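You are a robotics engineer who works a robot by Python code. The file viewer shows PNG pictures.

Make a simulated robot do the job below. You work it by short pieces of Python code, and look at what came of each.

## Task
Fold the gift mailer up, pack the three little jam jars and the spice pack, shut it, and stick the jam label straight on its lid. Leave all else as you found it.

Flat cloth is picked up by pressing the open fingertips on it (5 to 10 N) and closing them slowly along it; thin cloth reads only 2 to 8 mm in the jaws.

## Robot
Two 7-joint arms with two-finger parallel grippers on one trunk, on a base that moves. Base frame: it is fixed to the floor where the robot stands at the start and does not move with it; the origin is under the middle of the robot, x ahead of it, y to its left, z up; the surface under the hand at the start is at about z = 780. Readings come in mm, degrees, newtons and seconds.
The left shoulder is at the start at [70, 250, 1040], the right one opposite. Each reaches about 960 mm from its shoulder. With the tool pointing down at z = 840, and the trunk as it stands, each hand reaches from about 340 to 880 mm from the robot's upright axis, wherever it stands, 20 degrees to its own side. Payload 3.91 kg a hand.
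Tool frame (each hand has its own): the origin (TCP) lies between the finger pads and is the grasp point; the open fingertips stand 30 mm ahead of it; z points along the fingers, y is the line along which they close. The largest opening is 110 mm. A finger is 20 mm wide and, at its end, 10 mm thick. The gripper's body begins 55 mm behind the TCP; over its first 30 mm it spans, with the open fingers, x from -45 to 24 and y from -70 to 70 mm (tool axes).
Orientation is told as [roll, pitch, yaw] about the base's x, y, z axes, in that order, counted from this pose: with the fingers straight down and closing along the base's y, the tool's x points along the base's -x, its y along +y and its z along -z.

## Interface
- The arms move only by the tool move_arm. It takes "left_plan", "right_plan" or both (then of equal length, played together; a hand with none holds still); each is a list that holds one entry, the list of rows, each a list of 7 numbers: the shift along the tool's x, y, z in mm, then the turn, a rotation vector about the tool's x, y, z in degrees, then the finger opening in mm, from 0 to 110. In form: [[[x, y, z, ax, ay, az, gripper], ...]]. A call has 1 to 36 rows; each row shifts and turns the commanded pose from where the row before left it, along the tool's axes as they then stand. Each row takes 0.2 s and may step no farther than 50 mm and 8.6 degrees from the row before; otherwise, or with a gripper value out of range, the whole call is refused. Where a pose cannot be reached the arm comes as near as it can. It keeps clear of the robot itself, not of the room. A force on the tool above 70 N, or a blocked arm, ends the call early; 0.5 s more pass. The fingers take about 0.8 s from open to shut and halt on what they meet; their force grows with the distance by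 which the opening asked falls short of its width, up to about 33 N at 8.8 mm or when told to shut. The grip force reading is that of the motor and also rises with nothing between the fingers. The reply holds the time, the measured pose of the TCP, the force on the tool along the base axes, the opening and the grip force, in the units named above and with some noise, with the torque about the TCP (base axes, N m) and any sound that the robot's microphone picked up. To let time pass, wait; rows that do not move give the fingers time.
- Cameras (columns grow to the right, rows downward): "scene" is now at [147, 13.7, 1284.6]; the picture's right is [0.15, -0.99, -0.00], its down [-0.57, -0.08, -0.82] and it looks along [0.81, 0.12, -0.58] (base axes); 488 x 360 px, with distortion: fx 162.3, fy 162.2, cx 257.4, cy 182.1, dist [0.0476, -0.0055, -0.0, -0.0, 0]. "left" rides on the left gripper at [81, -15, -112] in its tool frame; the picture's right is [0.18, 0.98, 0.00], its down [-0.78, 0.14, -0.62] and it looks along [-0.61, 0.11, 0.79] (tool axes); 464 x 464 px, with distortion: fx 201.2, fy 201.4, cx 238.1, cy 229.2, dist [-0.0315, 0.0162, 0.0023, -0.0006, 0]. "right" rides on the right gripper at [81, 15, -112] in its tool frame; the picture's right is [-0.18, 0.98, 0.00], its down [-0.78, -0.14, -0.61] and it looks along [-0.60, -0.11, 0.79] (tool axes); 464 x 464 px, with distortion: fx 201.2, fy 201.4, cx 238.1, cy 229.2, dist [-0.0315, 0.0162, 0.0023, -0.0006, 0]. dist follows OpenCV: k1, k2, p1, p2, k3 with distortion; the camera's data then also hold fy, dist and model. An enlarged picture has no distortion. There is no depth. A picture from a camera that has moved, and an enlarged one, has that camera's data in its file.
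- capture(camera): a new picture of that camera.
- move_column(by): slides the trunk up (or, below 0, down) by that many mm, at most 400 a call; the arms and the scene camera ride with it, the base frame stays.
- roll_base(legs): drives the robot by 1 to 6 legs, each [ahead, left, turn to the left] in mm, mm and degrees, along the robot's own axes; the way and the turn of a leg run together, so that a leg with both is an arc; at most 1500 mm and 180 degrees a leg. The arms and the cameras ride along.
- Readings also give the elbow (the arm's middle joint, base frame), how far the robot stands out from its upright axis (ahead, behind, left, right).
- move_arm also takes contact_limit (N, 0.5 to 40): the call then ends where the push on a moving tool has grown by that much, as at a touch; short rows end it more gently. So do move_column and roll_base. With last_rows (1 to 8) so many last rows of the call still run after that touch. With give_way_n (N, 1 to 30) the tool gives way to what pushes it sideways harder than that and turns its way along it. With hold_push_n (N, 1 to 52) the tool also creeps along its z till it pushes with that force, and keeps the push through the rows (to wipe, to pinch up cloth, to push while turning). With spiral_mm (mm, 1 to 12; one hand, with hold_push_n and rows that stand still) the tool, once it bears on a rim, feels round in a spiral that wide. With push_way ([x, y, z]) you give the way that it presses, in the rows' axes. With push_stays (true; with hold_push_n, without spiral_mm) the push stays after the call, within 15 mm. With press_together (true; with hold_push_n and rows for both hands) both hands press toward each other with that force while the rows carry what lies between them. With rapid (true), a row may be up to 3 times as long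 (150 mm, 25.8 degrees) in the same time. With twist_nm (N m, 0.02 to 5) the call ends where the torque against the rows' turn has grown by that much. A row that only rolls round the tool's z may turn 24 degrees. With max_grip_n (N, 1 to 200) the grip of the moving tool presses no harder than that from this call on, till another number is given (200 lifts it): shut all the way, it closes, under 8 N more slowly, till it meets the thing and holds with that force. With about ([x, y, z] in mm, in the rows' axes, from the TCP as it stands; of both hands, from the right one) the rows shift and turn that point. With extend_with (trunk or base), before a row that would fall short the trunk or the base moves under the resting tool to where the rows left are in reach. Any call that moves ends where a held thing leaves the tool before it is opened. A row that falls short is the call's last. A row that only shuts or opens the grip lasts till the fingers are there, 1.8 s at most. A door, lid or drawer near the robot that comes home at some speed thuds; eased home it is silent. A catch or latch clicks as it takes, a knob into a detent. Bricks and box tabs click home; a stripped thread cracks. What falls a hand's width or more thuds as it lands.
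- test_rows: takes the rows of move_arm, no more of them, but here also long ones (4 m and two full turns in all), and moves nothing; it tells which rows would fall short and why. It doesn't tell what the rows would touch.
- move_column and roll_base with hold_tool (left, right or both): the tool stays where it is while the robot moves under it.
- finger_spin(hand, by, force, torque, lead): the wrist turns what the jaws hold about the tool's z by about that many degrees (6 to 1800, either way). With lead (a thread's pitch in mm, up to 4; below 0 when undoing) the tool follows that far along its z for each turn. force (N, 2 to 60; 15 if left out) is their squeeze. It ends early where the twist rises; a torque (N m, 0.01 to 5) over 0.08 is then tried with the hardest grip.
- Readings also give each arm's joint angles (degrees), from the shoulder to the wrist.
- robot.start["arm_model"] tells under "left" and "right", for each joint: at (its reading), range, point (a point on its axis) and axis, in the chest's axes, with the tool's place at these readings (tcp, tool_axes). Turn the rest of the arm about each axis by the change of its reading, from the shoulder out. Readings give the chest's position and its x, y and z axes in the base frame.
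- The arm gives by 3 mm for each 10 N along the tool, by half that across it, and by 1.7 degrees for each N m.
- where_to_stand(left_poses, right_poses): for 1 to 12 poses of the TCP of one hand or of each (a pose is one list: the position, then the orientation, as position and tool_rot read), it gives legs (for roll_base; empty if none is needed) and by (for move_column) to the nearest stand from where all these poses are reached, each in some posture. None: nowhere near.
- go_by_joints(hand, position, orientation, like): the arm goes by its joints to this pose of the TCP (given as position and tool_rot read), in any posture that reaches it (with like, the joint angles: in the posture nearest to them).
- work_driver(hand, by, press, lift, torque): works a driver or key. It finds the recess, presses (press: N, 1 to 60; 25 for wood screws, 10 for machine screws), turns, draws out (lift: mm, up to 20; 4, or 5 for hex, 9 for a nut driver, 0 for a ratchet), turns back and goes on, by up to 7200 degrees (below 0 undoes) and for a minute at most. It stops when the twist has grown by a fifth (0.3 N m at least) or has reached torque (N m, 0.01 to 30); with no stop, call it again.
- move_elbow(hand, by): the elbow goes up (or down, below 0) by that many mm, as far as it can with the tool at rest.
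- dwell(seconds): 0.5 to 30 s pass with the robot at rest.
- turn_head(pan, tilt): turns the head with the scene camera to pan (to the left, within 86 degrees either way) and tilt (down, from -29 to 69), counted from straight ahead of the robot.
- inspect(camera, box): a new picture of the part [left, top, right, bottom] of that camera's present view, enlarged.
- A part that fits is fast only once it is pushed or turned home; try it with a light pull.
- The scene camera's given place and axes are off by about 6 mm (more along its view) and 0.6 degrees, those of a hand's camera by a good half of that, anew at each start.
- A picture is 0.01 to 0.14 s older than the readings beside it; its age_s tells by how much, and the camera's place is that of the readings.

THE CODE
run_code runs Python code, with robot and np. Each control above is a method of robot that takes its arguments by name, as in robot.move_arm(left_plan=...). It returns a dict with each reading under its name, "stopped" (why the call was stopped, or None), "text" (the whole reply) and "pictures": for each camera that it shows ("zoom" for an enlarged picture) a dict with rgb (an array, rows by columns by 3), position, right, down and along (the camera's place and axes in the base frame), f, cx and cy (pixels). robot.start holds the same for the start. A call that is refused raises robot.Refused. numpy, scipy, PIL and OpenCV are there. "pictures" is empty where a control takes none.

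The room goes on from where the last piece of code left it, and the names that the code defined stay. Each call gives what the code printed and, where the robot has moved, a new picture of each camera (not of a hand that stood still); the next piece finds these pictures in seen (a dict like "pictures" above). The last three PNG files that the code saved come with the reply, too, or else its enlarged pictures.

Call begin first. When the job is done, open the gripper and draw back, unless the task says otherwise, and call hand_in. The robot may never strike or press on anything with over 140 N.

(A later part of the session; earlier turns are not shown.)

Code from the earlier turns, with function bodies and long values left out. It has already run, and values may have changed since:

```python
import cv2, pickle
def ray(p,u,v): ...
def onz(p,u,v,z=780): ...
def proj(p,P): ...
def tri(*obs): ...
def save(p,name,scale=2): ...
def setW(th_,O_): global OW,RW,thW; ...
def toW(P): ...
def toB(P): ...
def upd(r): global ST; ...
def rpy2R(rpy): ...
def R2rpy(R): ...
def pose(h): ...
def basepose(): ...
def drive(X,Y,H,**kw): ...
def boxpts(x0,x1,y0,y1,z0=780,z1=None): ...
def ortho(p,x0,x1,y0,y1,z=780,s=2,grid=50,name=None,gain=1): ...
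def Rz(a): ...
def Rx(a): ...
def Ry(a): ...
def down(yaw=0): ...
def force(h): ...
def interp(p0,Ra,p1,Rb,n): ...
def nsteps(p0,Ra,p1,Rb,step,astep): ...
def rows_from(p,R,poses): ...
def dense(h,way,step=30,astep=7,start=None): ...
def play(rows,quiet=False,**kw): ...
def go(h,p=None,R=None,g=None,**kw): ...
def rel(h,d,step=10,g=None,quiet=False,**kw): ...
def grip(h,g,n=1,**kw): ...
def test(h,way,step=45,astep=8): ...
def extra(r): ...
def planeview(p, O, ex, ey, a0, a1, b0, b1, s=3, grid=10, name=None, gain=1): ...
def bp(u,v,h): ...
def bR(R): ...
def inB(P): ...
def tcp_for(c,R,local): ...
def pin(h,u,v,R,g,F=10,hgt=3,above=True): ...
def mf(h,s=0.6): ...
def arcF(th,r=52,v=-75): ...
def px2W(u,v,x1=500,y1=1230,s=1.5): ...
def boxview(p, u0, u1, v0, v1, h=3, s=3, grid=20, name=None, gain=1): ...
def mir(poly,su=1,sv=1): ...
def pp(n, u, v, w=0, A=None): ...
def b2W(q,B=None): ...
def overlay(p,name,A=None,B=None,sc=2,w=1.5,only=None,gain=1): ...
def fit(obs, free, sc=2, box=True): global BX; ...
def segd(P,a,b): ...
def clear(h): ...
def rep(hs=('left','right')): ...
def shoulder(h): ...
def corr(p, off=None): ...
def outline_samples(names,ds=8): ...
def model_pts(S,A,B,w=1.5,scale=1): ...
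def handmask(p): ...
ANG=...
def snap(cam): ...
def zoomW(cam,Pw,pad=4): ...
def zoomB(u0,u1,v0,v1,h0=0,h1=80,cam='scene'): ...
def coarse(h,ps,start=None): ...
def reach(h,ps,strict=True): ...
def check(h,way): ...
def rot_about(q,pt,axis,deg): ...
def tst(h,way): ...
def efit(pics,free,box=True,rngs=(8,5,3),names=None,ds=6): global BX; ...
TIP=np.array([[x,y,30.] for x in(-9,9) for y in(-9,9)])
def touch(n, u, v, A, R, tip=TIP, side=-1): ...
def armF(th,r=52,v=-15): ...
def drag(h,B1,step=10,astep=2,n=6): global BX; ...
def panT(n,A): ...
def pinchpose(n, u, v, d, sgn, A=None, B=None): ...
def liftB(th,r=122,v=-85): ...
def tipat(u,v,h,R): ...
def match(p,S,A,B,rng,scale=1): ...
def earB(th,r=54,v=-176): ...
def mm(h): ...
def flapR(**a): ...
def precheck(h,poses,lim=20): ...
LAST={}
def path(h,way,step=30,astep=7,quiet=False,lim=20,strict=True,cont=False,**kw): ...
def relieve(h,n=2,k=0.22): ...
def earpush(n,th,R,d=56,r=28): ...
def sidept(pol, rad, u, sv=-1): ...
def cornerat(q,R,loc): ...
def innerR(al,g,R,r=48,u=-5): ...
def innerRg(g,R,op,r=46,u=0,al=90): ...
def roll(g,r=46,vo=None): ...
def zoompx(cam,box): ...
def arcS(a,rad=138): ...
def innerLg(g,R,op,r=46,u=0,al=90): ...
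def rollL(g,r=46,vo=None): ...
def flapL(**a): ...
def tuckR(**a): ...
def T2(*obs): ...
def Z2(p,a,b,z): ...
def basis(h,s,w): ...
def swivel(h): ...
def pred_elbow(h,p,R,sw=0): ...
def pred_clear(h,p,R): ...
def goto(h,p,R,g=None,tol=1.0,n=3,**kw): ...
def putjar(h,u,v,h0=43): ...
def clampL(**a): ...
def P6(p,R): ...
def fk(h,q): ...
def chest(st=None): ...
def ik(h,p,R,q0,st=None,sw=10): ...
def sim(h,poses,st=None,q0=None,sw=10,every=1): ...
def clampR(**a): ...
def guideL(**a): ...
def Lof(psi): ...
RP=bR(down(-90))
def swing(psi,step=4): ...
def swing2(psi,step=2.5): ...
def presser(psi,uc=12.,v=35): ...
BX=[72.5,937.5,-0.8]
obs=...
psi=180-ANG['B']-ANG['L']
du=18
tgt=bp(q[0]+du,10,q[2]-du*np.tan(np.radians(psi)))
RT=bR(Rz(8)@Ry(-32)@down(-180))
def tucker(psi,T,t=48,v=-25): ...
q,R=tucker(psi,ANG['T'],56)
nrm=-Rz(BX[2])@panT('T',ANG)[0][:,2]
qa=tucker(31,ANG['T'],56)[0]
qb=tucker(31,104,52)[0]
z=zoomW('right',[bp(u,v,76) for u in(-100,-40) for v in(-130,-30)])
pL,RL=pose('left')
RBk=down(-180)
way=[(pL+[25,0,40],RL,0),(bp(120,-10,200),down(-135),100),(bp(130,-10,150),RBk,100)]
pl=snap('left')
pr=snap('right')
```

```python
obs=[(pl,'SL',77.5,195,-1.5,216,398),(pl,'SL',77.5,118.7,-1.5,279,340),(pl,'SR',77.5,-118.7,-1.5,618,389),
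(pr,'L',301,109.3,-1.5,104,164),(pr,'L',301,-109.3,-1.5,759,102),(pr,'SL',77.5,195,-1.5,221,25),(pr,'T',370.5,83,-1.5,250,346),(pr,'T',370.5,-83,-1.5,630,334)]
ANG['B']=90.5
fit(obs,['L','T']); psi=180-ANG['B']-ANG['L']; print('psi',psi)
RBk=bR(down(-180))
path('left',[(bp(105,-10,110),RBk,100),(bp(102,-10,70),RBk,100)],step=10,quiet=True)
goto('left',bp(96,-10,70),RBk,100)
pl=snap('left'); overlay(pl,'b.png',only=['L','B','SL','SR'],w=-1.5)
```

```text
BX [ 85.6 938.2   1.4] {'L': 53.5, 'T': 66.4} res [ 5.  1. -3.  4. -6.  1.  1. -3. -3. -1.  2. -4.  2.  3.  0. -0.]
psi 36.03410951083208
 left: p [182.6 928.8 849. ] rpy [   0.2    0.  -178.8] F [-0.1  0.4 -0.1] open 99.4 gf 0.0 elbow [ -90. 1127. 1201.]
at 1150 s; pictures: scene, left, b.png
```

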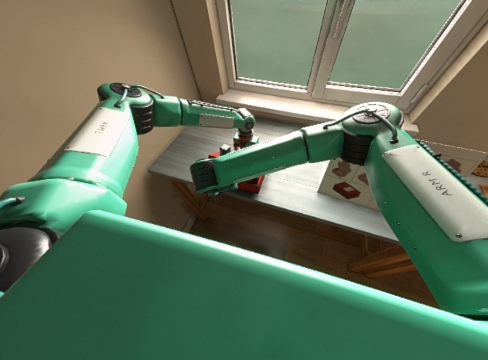

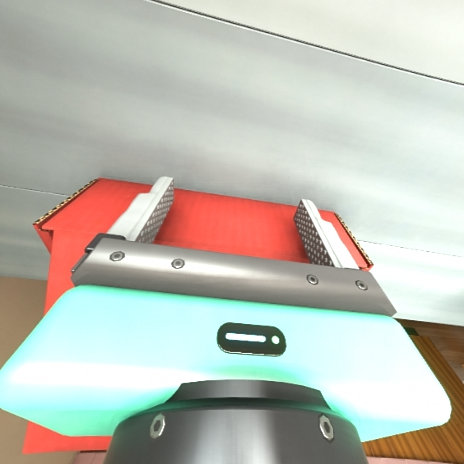

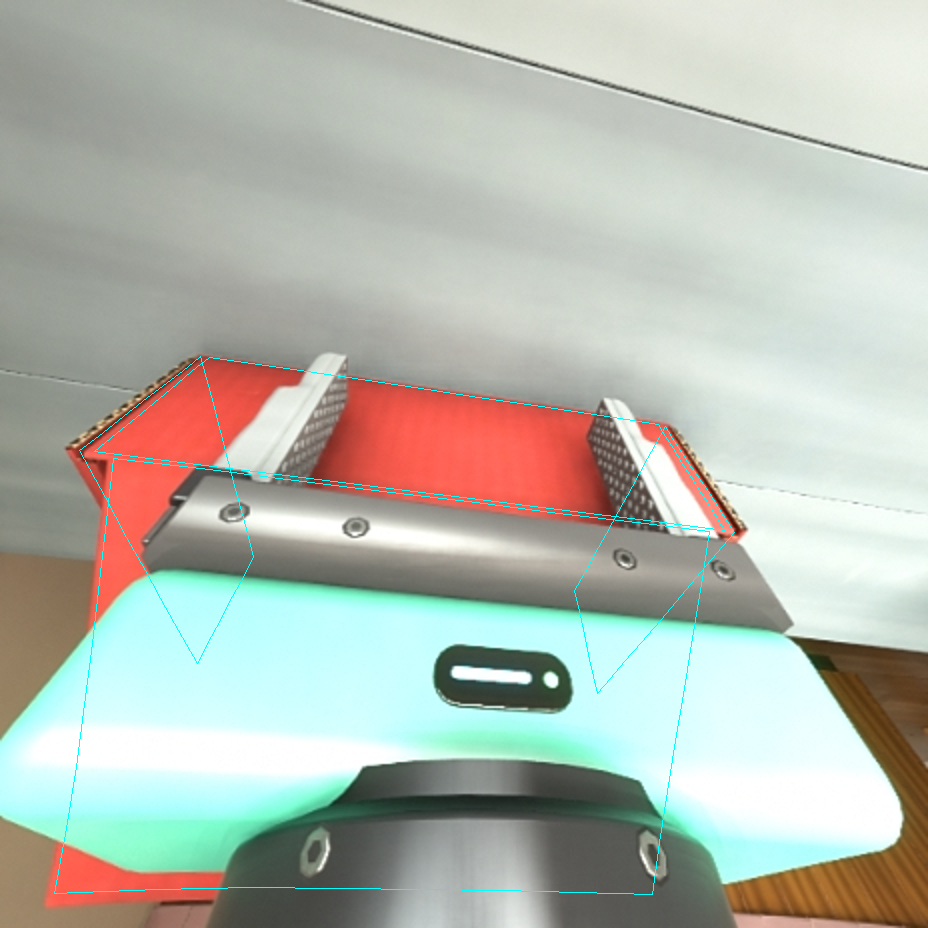

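```python
def edgepos(cam='right'):
    # sub-pixel place of the lid's front edge (bright red to dark red), mean over columns
    z=robot.inspect(camera=cam,box=[150,30,310,110])['pictures']['zoom']['rgb'].astype(float)
    r=z[:,:,0]; g=np.diff(cv2.GaussianBlur(r,(0,0),1.5),axis=0); k=np.argmin(g,axis=0)
    return k[20:100].mean(),k[-100:-20].mean(),z.shape
print(edgepos(),edgepos())
for u in (93,91,89,87,85):
    path('left',[(bp(u,-10,70),RBk,100)],step=2,quiet=True,cont=True)
    F=mf('left'); print(u,inB(pose('left')[0]).round(1),F,np.round(edgepos()[:2],1))
```

```text
(np.float64(228.2125), np.float64(194.825), (464, 464, 3)) (np.float64(228.2125), np.float64(194.85), (464, 464, 3))
93 [93.8 -9.1 70.1] [0.2 0.1 0.1] [228.1 194.9]
91 [92.4 -9.  70.8] [ 0.1  0.2 -0.1] [228.2 194.8]
89 [89.9 -9.2 69.1] [ 0.2 -0.3 -0.3] [228.2 194.9]
87 [86.7 -9.8 69.9] [1.1 0.2 0.3] [233.3 203.4]
85 [86.  -8.7 69.5] [ 1.6 -0.1  0.4] [238.8 210.1]
at 1156 s; pictures: scene, left, 1582_zoom.png, 1586_zoom.png, 1590_zoom.png
```

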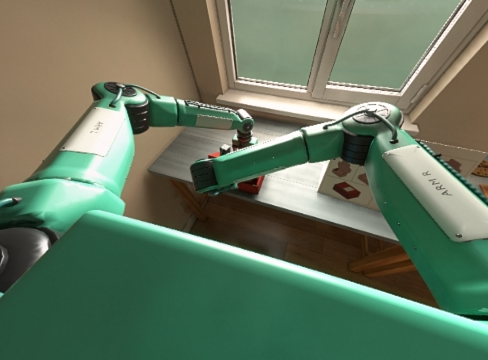

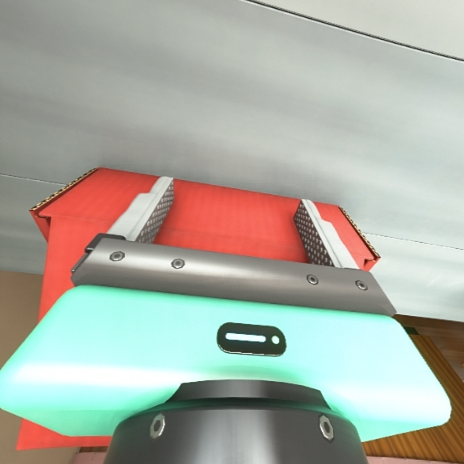

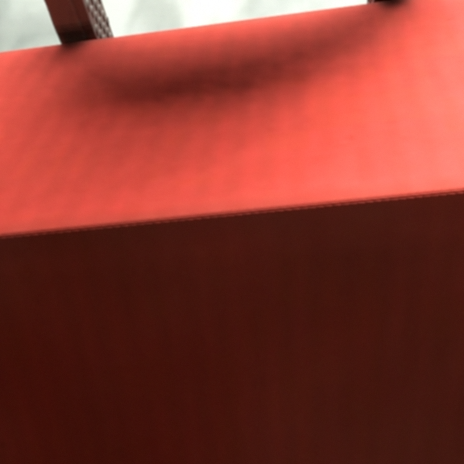

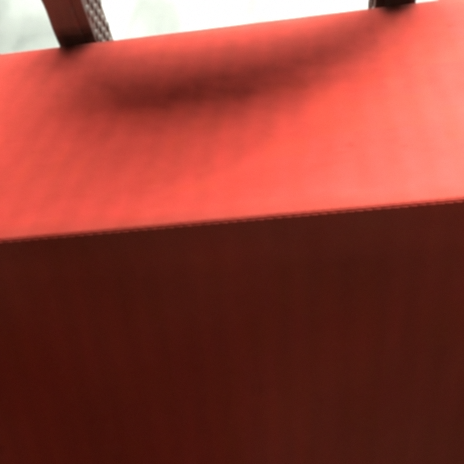

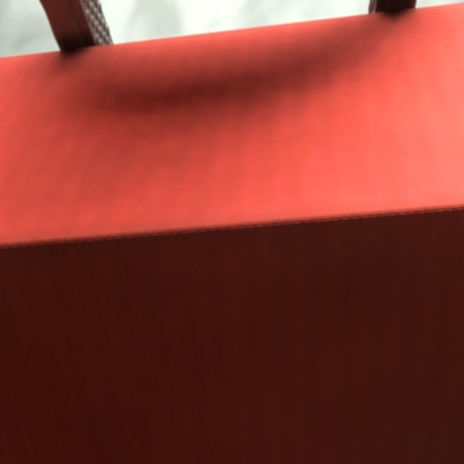

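```python
pr=snap('right'); pl=snap('left')
BX=[83.0,938.1,0.8]; ANG['B']=90.; ANG['L']=54.
efit([pr],['L','T'],names=['L','T'],box=False,rngs=(6,4,3))
overlay(pr,'c.png',only=['L','T','SR','F'],w=-1.5,gain=1.3)
psi=180-ANG['B']-ANG['L']; T0=ANG['T']; print(psi,T0,R2rpy(pose('left')[1]))
RT=bR(Rz(8)@Ry(-32)@down(-180))
nrm=-Rz(BX[2])@panT('T',ANG)[0][:,2]
qa=tucker(psi,T0,46)[0]
goto('right',qa+nrm*8,RT,0)
for f in (0,0.33,0.66,0.85):
    ws=[(*tucker(psi+(31-psi)*g,T0+(105-T0)*g,46),0) for g in np.linspace(max(0,f-0.25),f,3)]
    r=path('right',ws,step=3,cont=True,quiet=True)
    print(f,'FR',mf('right'),'FL',mf('left'),(pose('right')[0]-ws[-1][0]).round(1))
ANG['T']=T0+(105-T0)*f; ANG['L']=Lof(psi+(31-psi)*f); print(ANG['T'],ANG['L'])
pr=snap('right'); overlay(pr,'a.png',only=['L','T','SR','F'],w=-1.5,gain=1.3)
```

```text
efit n [47] res 0.22 BX [ 83.  938.1   0.8] {'L': 53.5, 'T': 63.9}
36.53216263257546 63.91945642289319 [   0.     0.  -178.9]
 right: p [-20.2 912.5 959.9] rpy [   0.1   31.9 -171.1] F [0.1 0.8 0.1] open 0.0 gf 11.0 elbow [ -26.  552. 1226.]
0 FR [-0.2  0.2 -0.3] FL [0.6 0.1 0.4] [-2.7  1.2  1.8]
0.33 FR [-0.8  0.8  1.1] FL [0.6 0.  0.3] [-2.6  1.9 -1. ]
0.66 FR [-2.6 -1.   1.5] FL [ 0.5  0.3 -0.1] [-2.8  1.   2.1]
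0.85 FR [-3.4  0.6  2.3] FL [ 1.3 -0.2  0.1] [-2.5  1.1  0.7]
98.83791846343398 58.170175605113684
at 1171 s; pictures: scene, right, c.png, a.png
```

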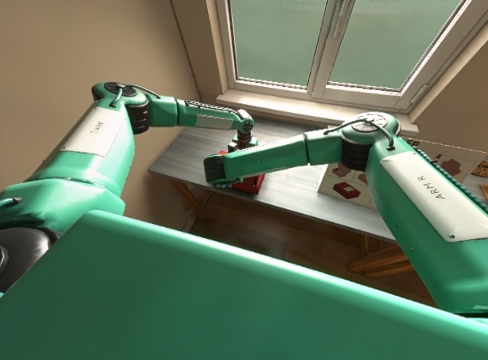

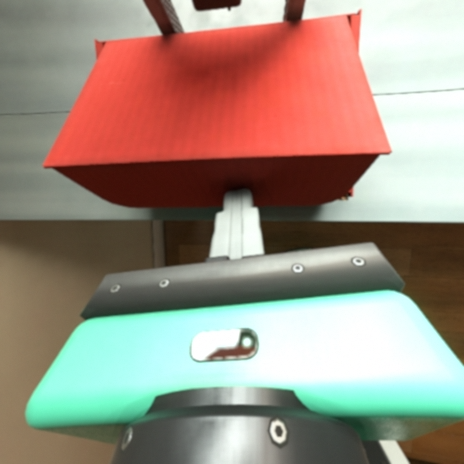

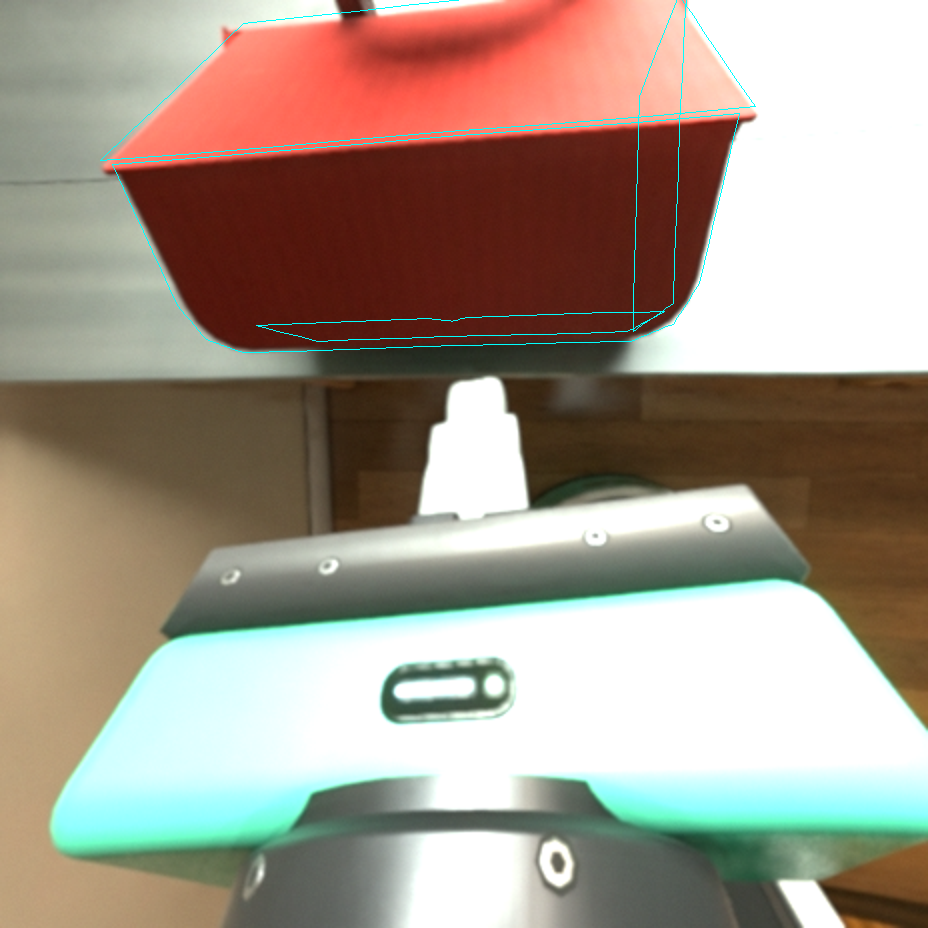

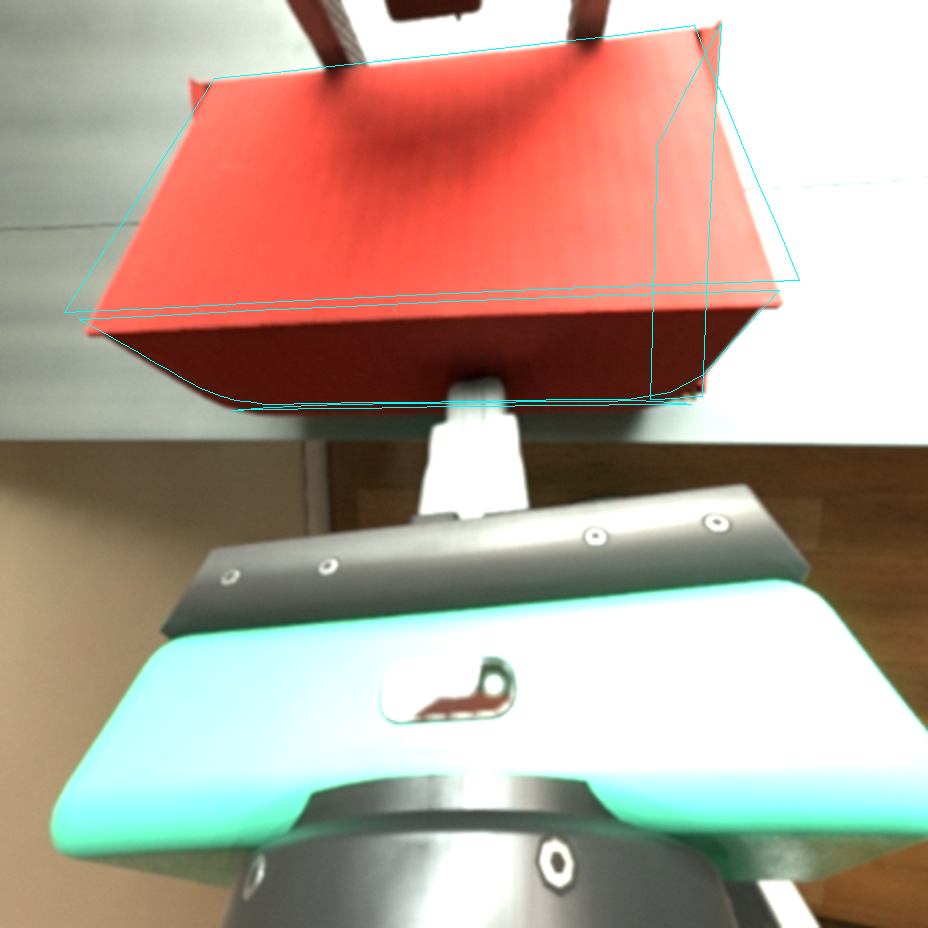

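```python
obs=[(pr,'L',301,109.3,-1.5,87,333),(pr,'L',301,-109.3,-1.5,781,302),(pr,'SL',77.5,197,-1.5,191,79),(pr,'SR',77.5,-197,-1.5,720,21),(pr,'T',370.5,83,-1.5,255,409),(pr,'T',370.5,-83,-1.5,630,403),(pr,'SR',-77.5,-196,-1.5,706,392)]
fit(obs,['L','T']); psi=180-ANG['B']-ANG['L']; print('psi',psi,'tip',pp('T',370.5,0,-1.5),'wall',pp('F',-151,50,1.5))
pR,RR=pose('right'); print([inB(pR+RR@t).round(1) for t in TIP])
z=zoomW('right',[bp(u,v,76) for u in(-100,-50) for v in(-130,-60)]); overlay(z,'c.png',only=['T','F','SR'],w=-1.5,gain=2)
z=zoomW('right',[bp(u,v,76) for u in(-100,-50) for v in(130,60)]); overlay(z,'b.png',only=['T','F','SL'],w=-1.5,gain=2)
ps=zoomB(-110,20,-140,140,0,160); overlay(ps,'a.png',only=['T','F'],w=-1.5,gain=2)
```

```text
BX [ 82.  939.2   1. ] {'L': 60.4, 'T': 97.7} res [-6. -3.  1. -2. -3.  1.  1. -2. 21.  2. -7.  2. -4.  5.]
psi 29.56805759852501 tip [-80.8   0.   86.3] wall [-78.3  50.   76. ]
[array([-88.7, -14. , 105.2]), array([-86.3, -31.8, 105.2]), array([-73.6, -12. , 114.8]), array([-71.2, -29.8, 114.7])]
at 1171 s; pictures: c.png, b.png, a.png
```

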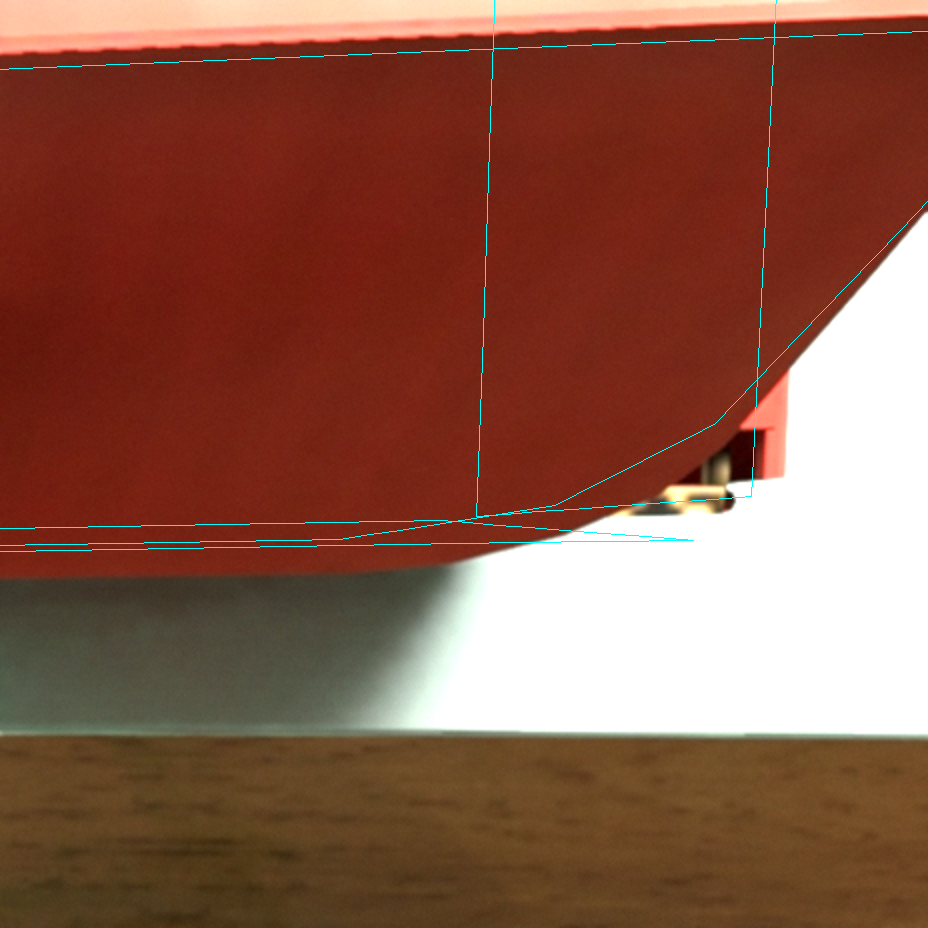

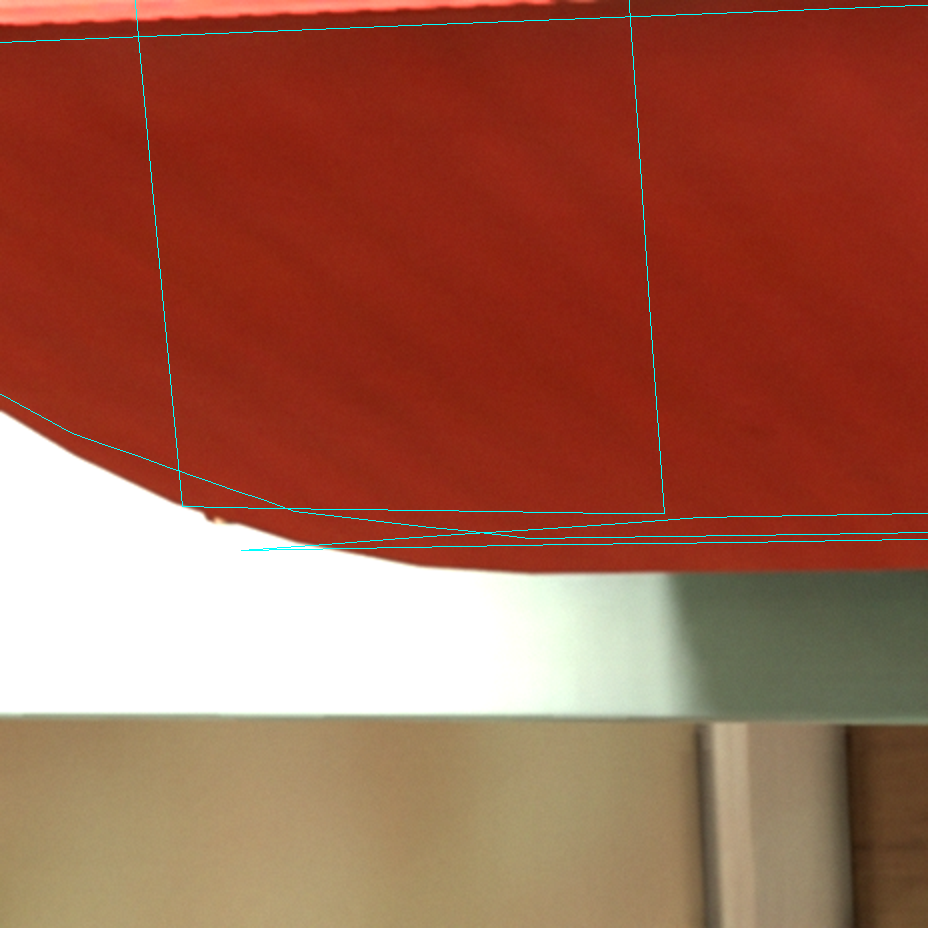

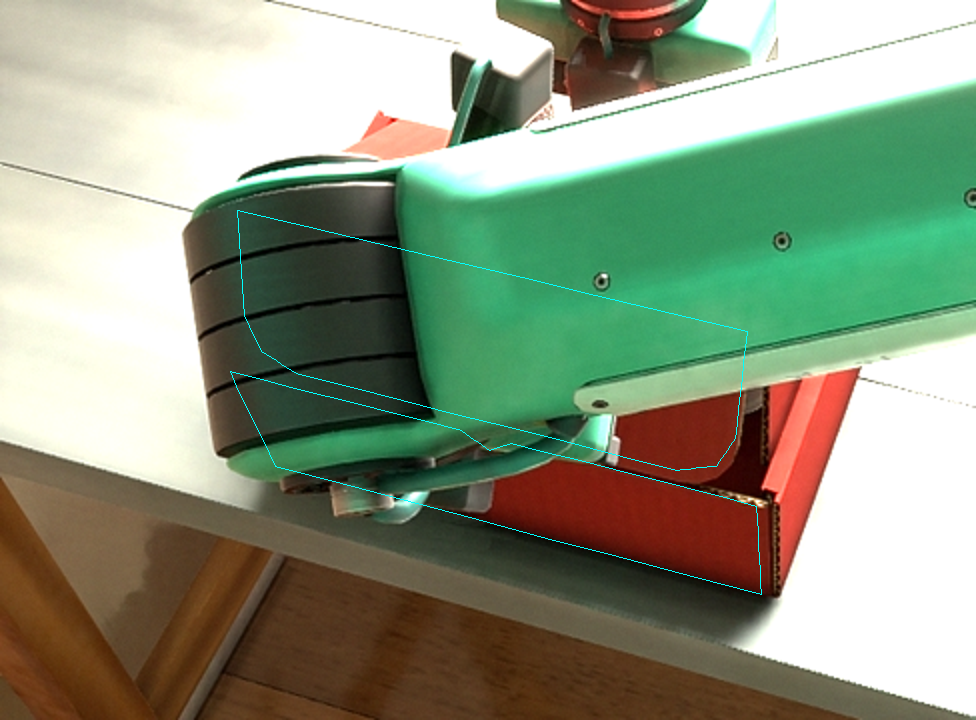

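```python
def nudge(h,du,dv,dh,step=1.5):
    p,R=LAST[h]; r=path(h,[(p+Rz(BX[2])@np.array([du,dv,dh],float),R,None)],step=step,cont=True,quiet=True)
    print(h,inB(pose(h)[0]).round(1),'FR',mf('right'),'FL',mf('left')); return r
def gapviews():
    z=zoomW('right',[bp(u,v,76) for u in(-100,-50) for v in(-130,-60)]); save(np.clip(z['rgb']*2.,0,255),'c.png')
    ps=zoomB(-110,-30,-140,-20,40,140); save(np.clip(ps['rgb']*2.,0,255),'a.png')
print(inB(pose('right')[0]))
nudge('right',3.5,0,0.7); nudge('right',3,0,0.5)
gapviews()
```

```text
[-95.7 -24.1 135.4]
right [-93.3 -23.6 135.4] FR [-3.5 -1.2  1.2] FL [2.4 0.2 0.5]
right [-90.1 -23.8 137.5] FR [-3.3 -1.3  2.2] FL [3.  0.8 0.9]
at 1175 s; pictures: scene, right, c.png, a.png
```

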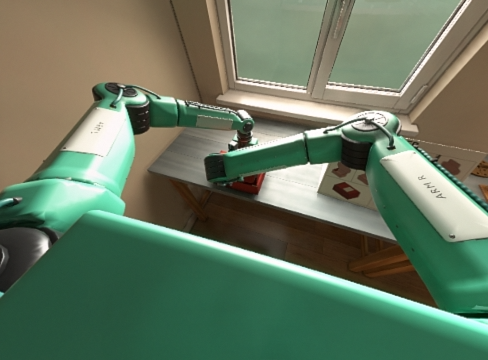

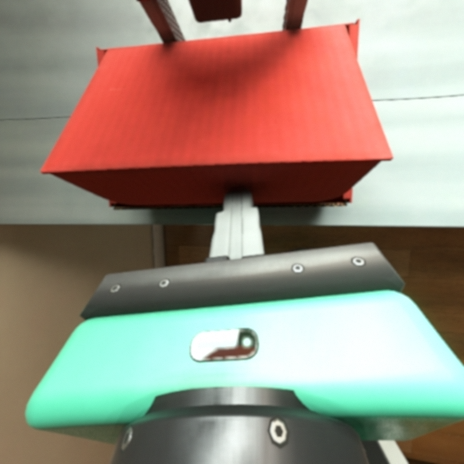

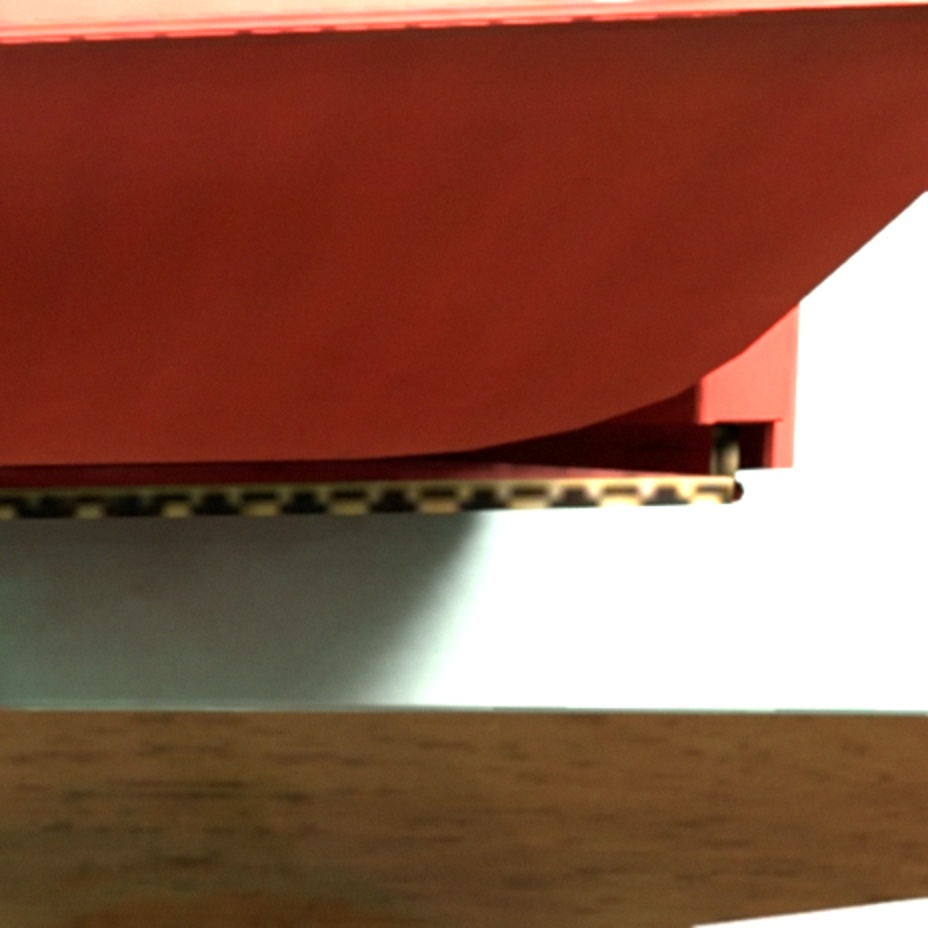

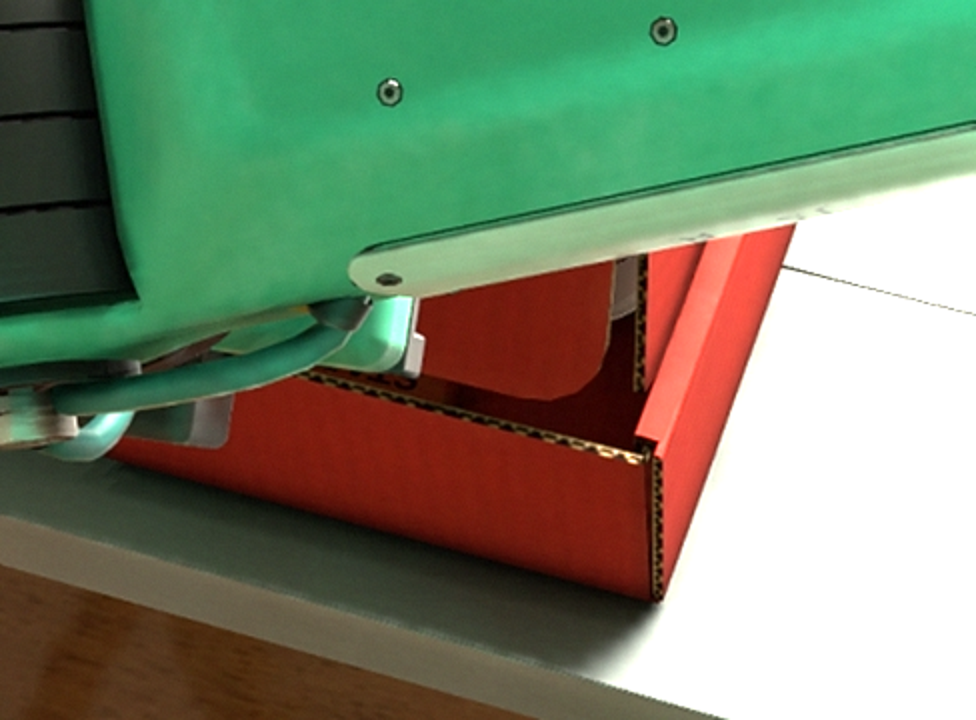

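```python
nudge('right',-0.5,0,-6); nudge('right',-1,0,-6)
gapviews()
```

```text
right [-90.4 -23.9 130.6] FR [-3.6  1.4  2.3] FL [ 2.6 -0.   0.5]
right [-91.5 -23.8 125.1] FR [-3.3  0.9  2.2] FL [ 3.  -0.1  0.3]
at 1180 s; pictures: scene, right, c.png, a.png
```

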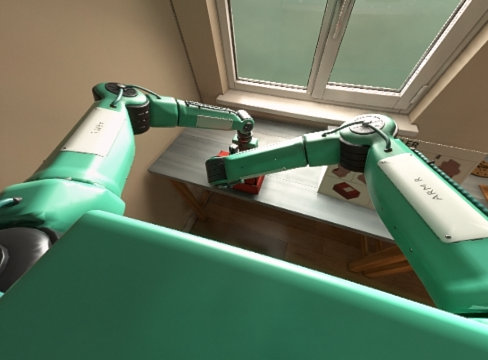

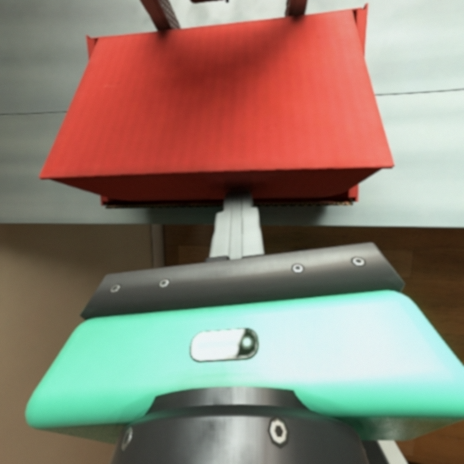

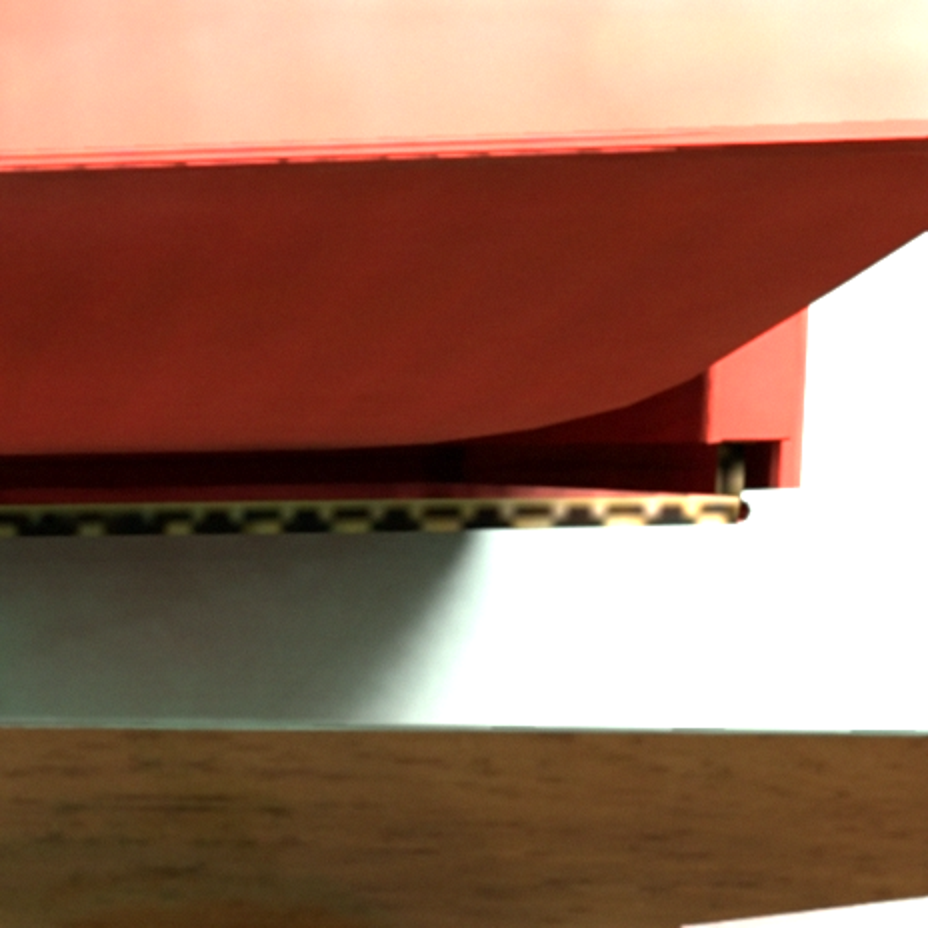

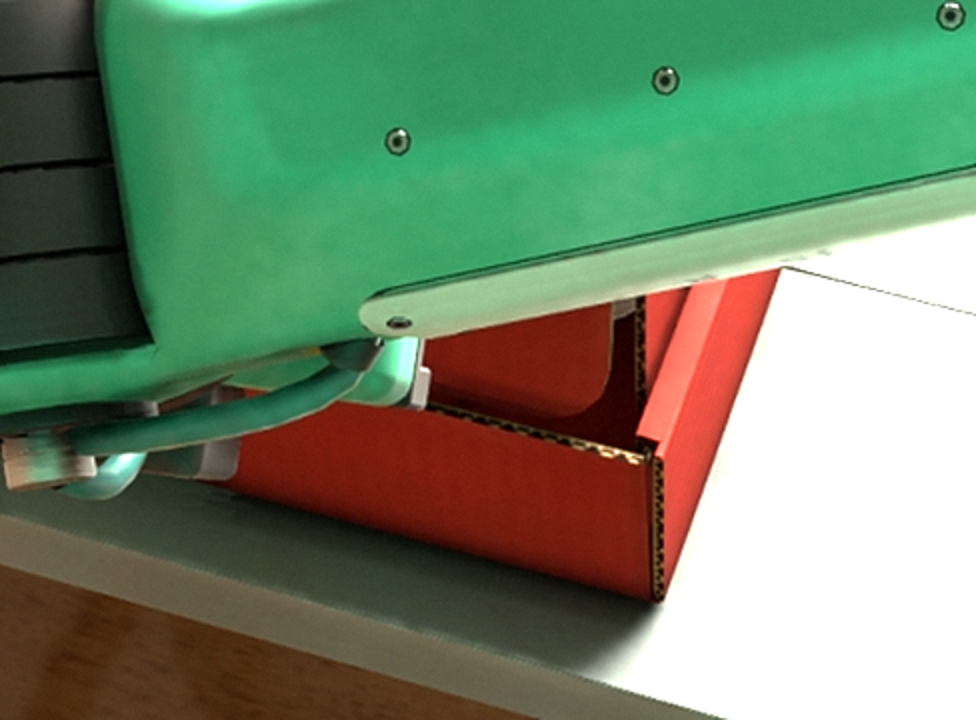

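```python
nudge('right',-2.5,0,-6); nudge('right',-2,0,-6)
gapviews()
pR,RR=pose('right'); print([inB(pR+RR@t).round(1) for t in TIP])
pr=snap('right'); save(pr,'b.png')
```

```text
right [-91.2 -24.4 118.5] FR [-2.   0.5  1.6] FL [2.9 0.2 0.7]
right [-95.8 -22.6 111.7] FR [-1.9 -0.7  0.7] FL [2.3 0.1 1.1]
[array([-89.1, -12.4,  81.4]), array([-86.8, -30.2,  81.4]), array([-74. , -10.4,  91. ]), array([-71.6, -28.2,  90.9])]
at 1185 s; pictures: scene, right, c.png, a.png, b.png
```

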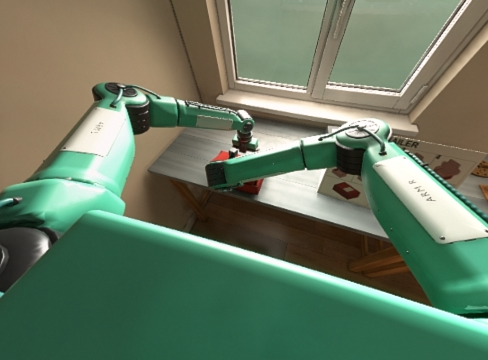

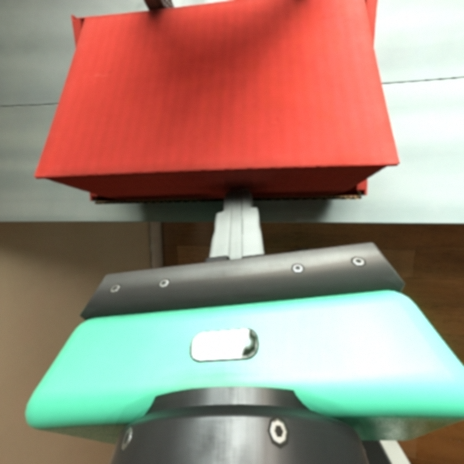

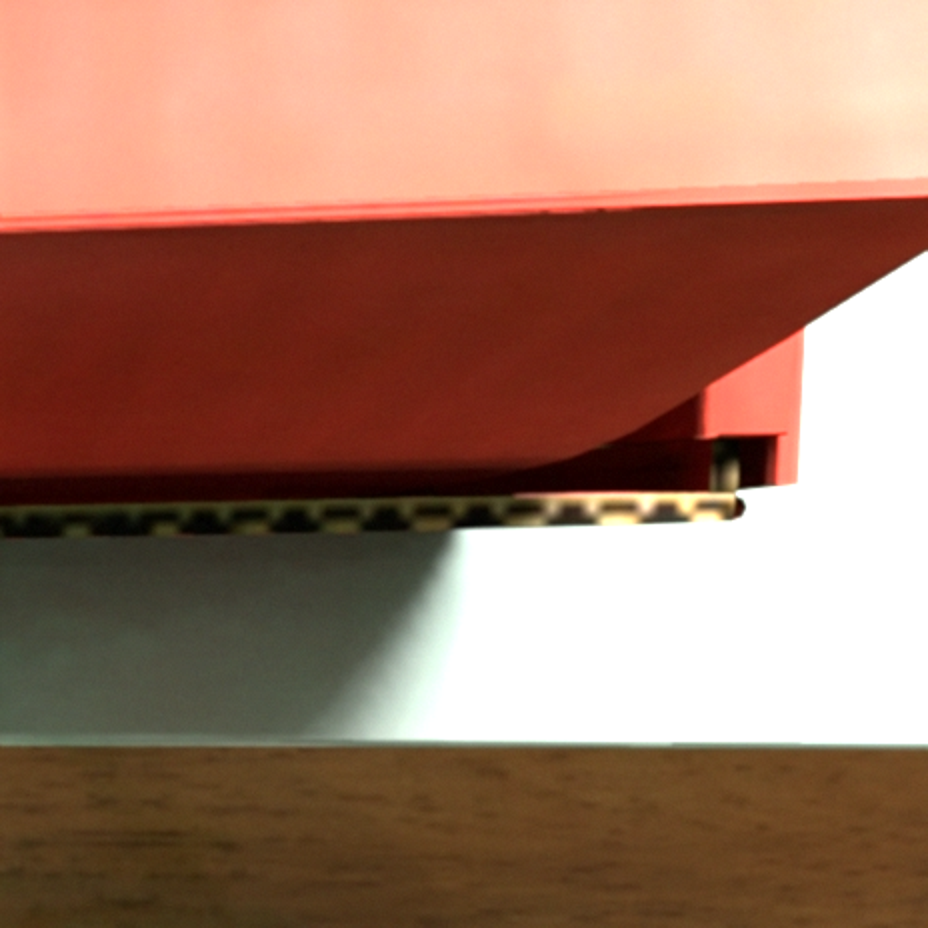

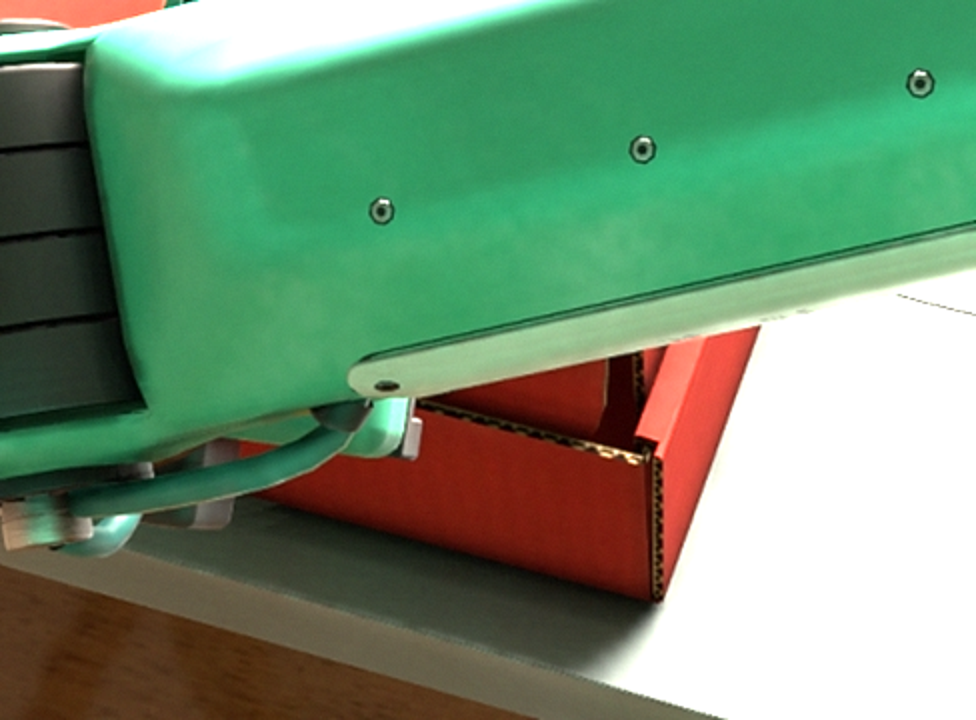

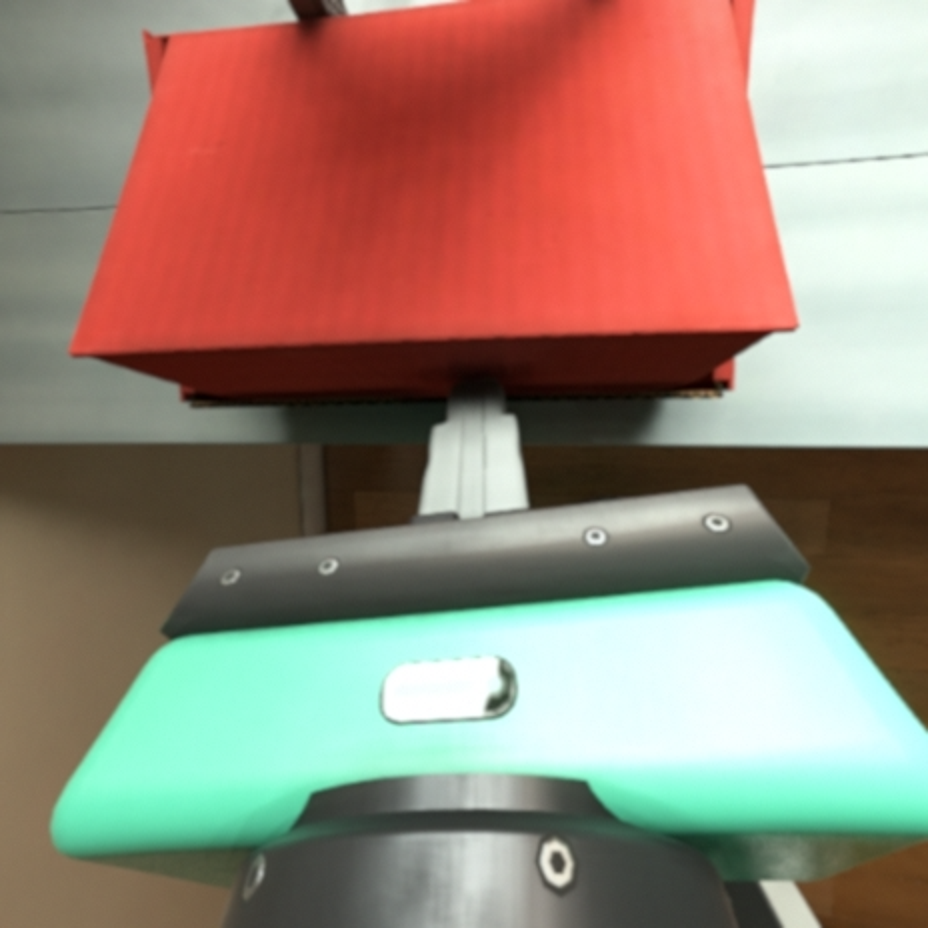

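```python
RBk=bR(down(-180))
path('left',[(bp(92,-9,70),RBk,100),(bp(92,-9,150),RBk,100),(bp(16,0,158),RBk,100)],step=15,quiet=True)
print('FR',mf('right'))
goto('left',bp(16,0,146),RBk,100)
r=rel('left',[0,0,-18],step=2,contact_limit=2); print(inB(pose('left')[0]),mf('left'),mf('right'))
gapviews()
```

```text
FR [-1.4  0.2  0.6]
 left: p [ 99.4 939.8 925.3] rpy [  -0.3   -0.2 -178.8] F [-0.   1.  -0.2] open 99.4 gf 0.1 elbow [-139. 1192. 1254.]
  >> stopped in row 7 (left hand): the force on the tool changed by as much as was asked; the commanded pose now lies on the row's line, as far along as the tool got
  STOP: stopped in row 7 (left hand): the force on the tool changed by as much as was asked; the commanded pose now lies on the row's line, as far along as the tool got
 left: p [ 98.6 939.9 915.9] rpy [  -0.2   -0.2 -178.8] F [0.2 1.  0.5] open 99.4 gf 0.1 elbow [-136. 1188. 1251.]
[ 16.7   0.3 135.9] [0.1 0.2 0.3] [-1.1  0.2  0.1]
at 1196 s; pictures: scene, left, c.png, a.png
```

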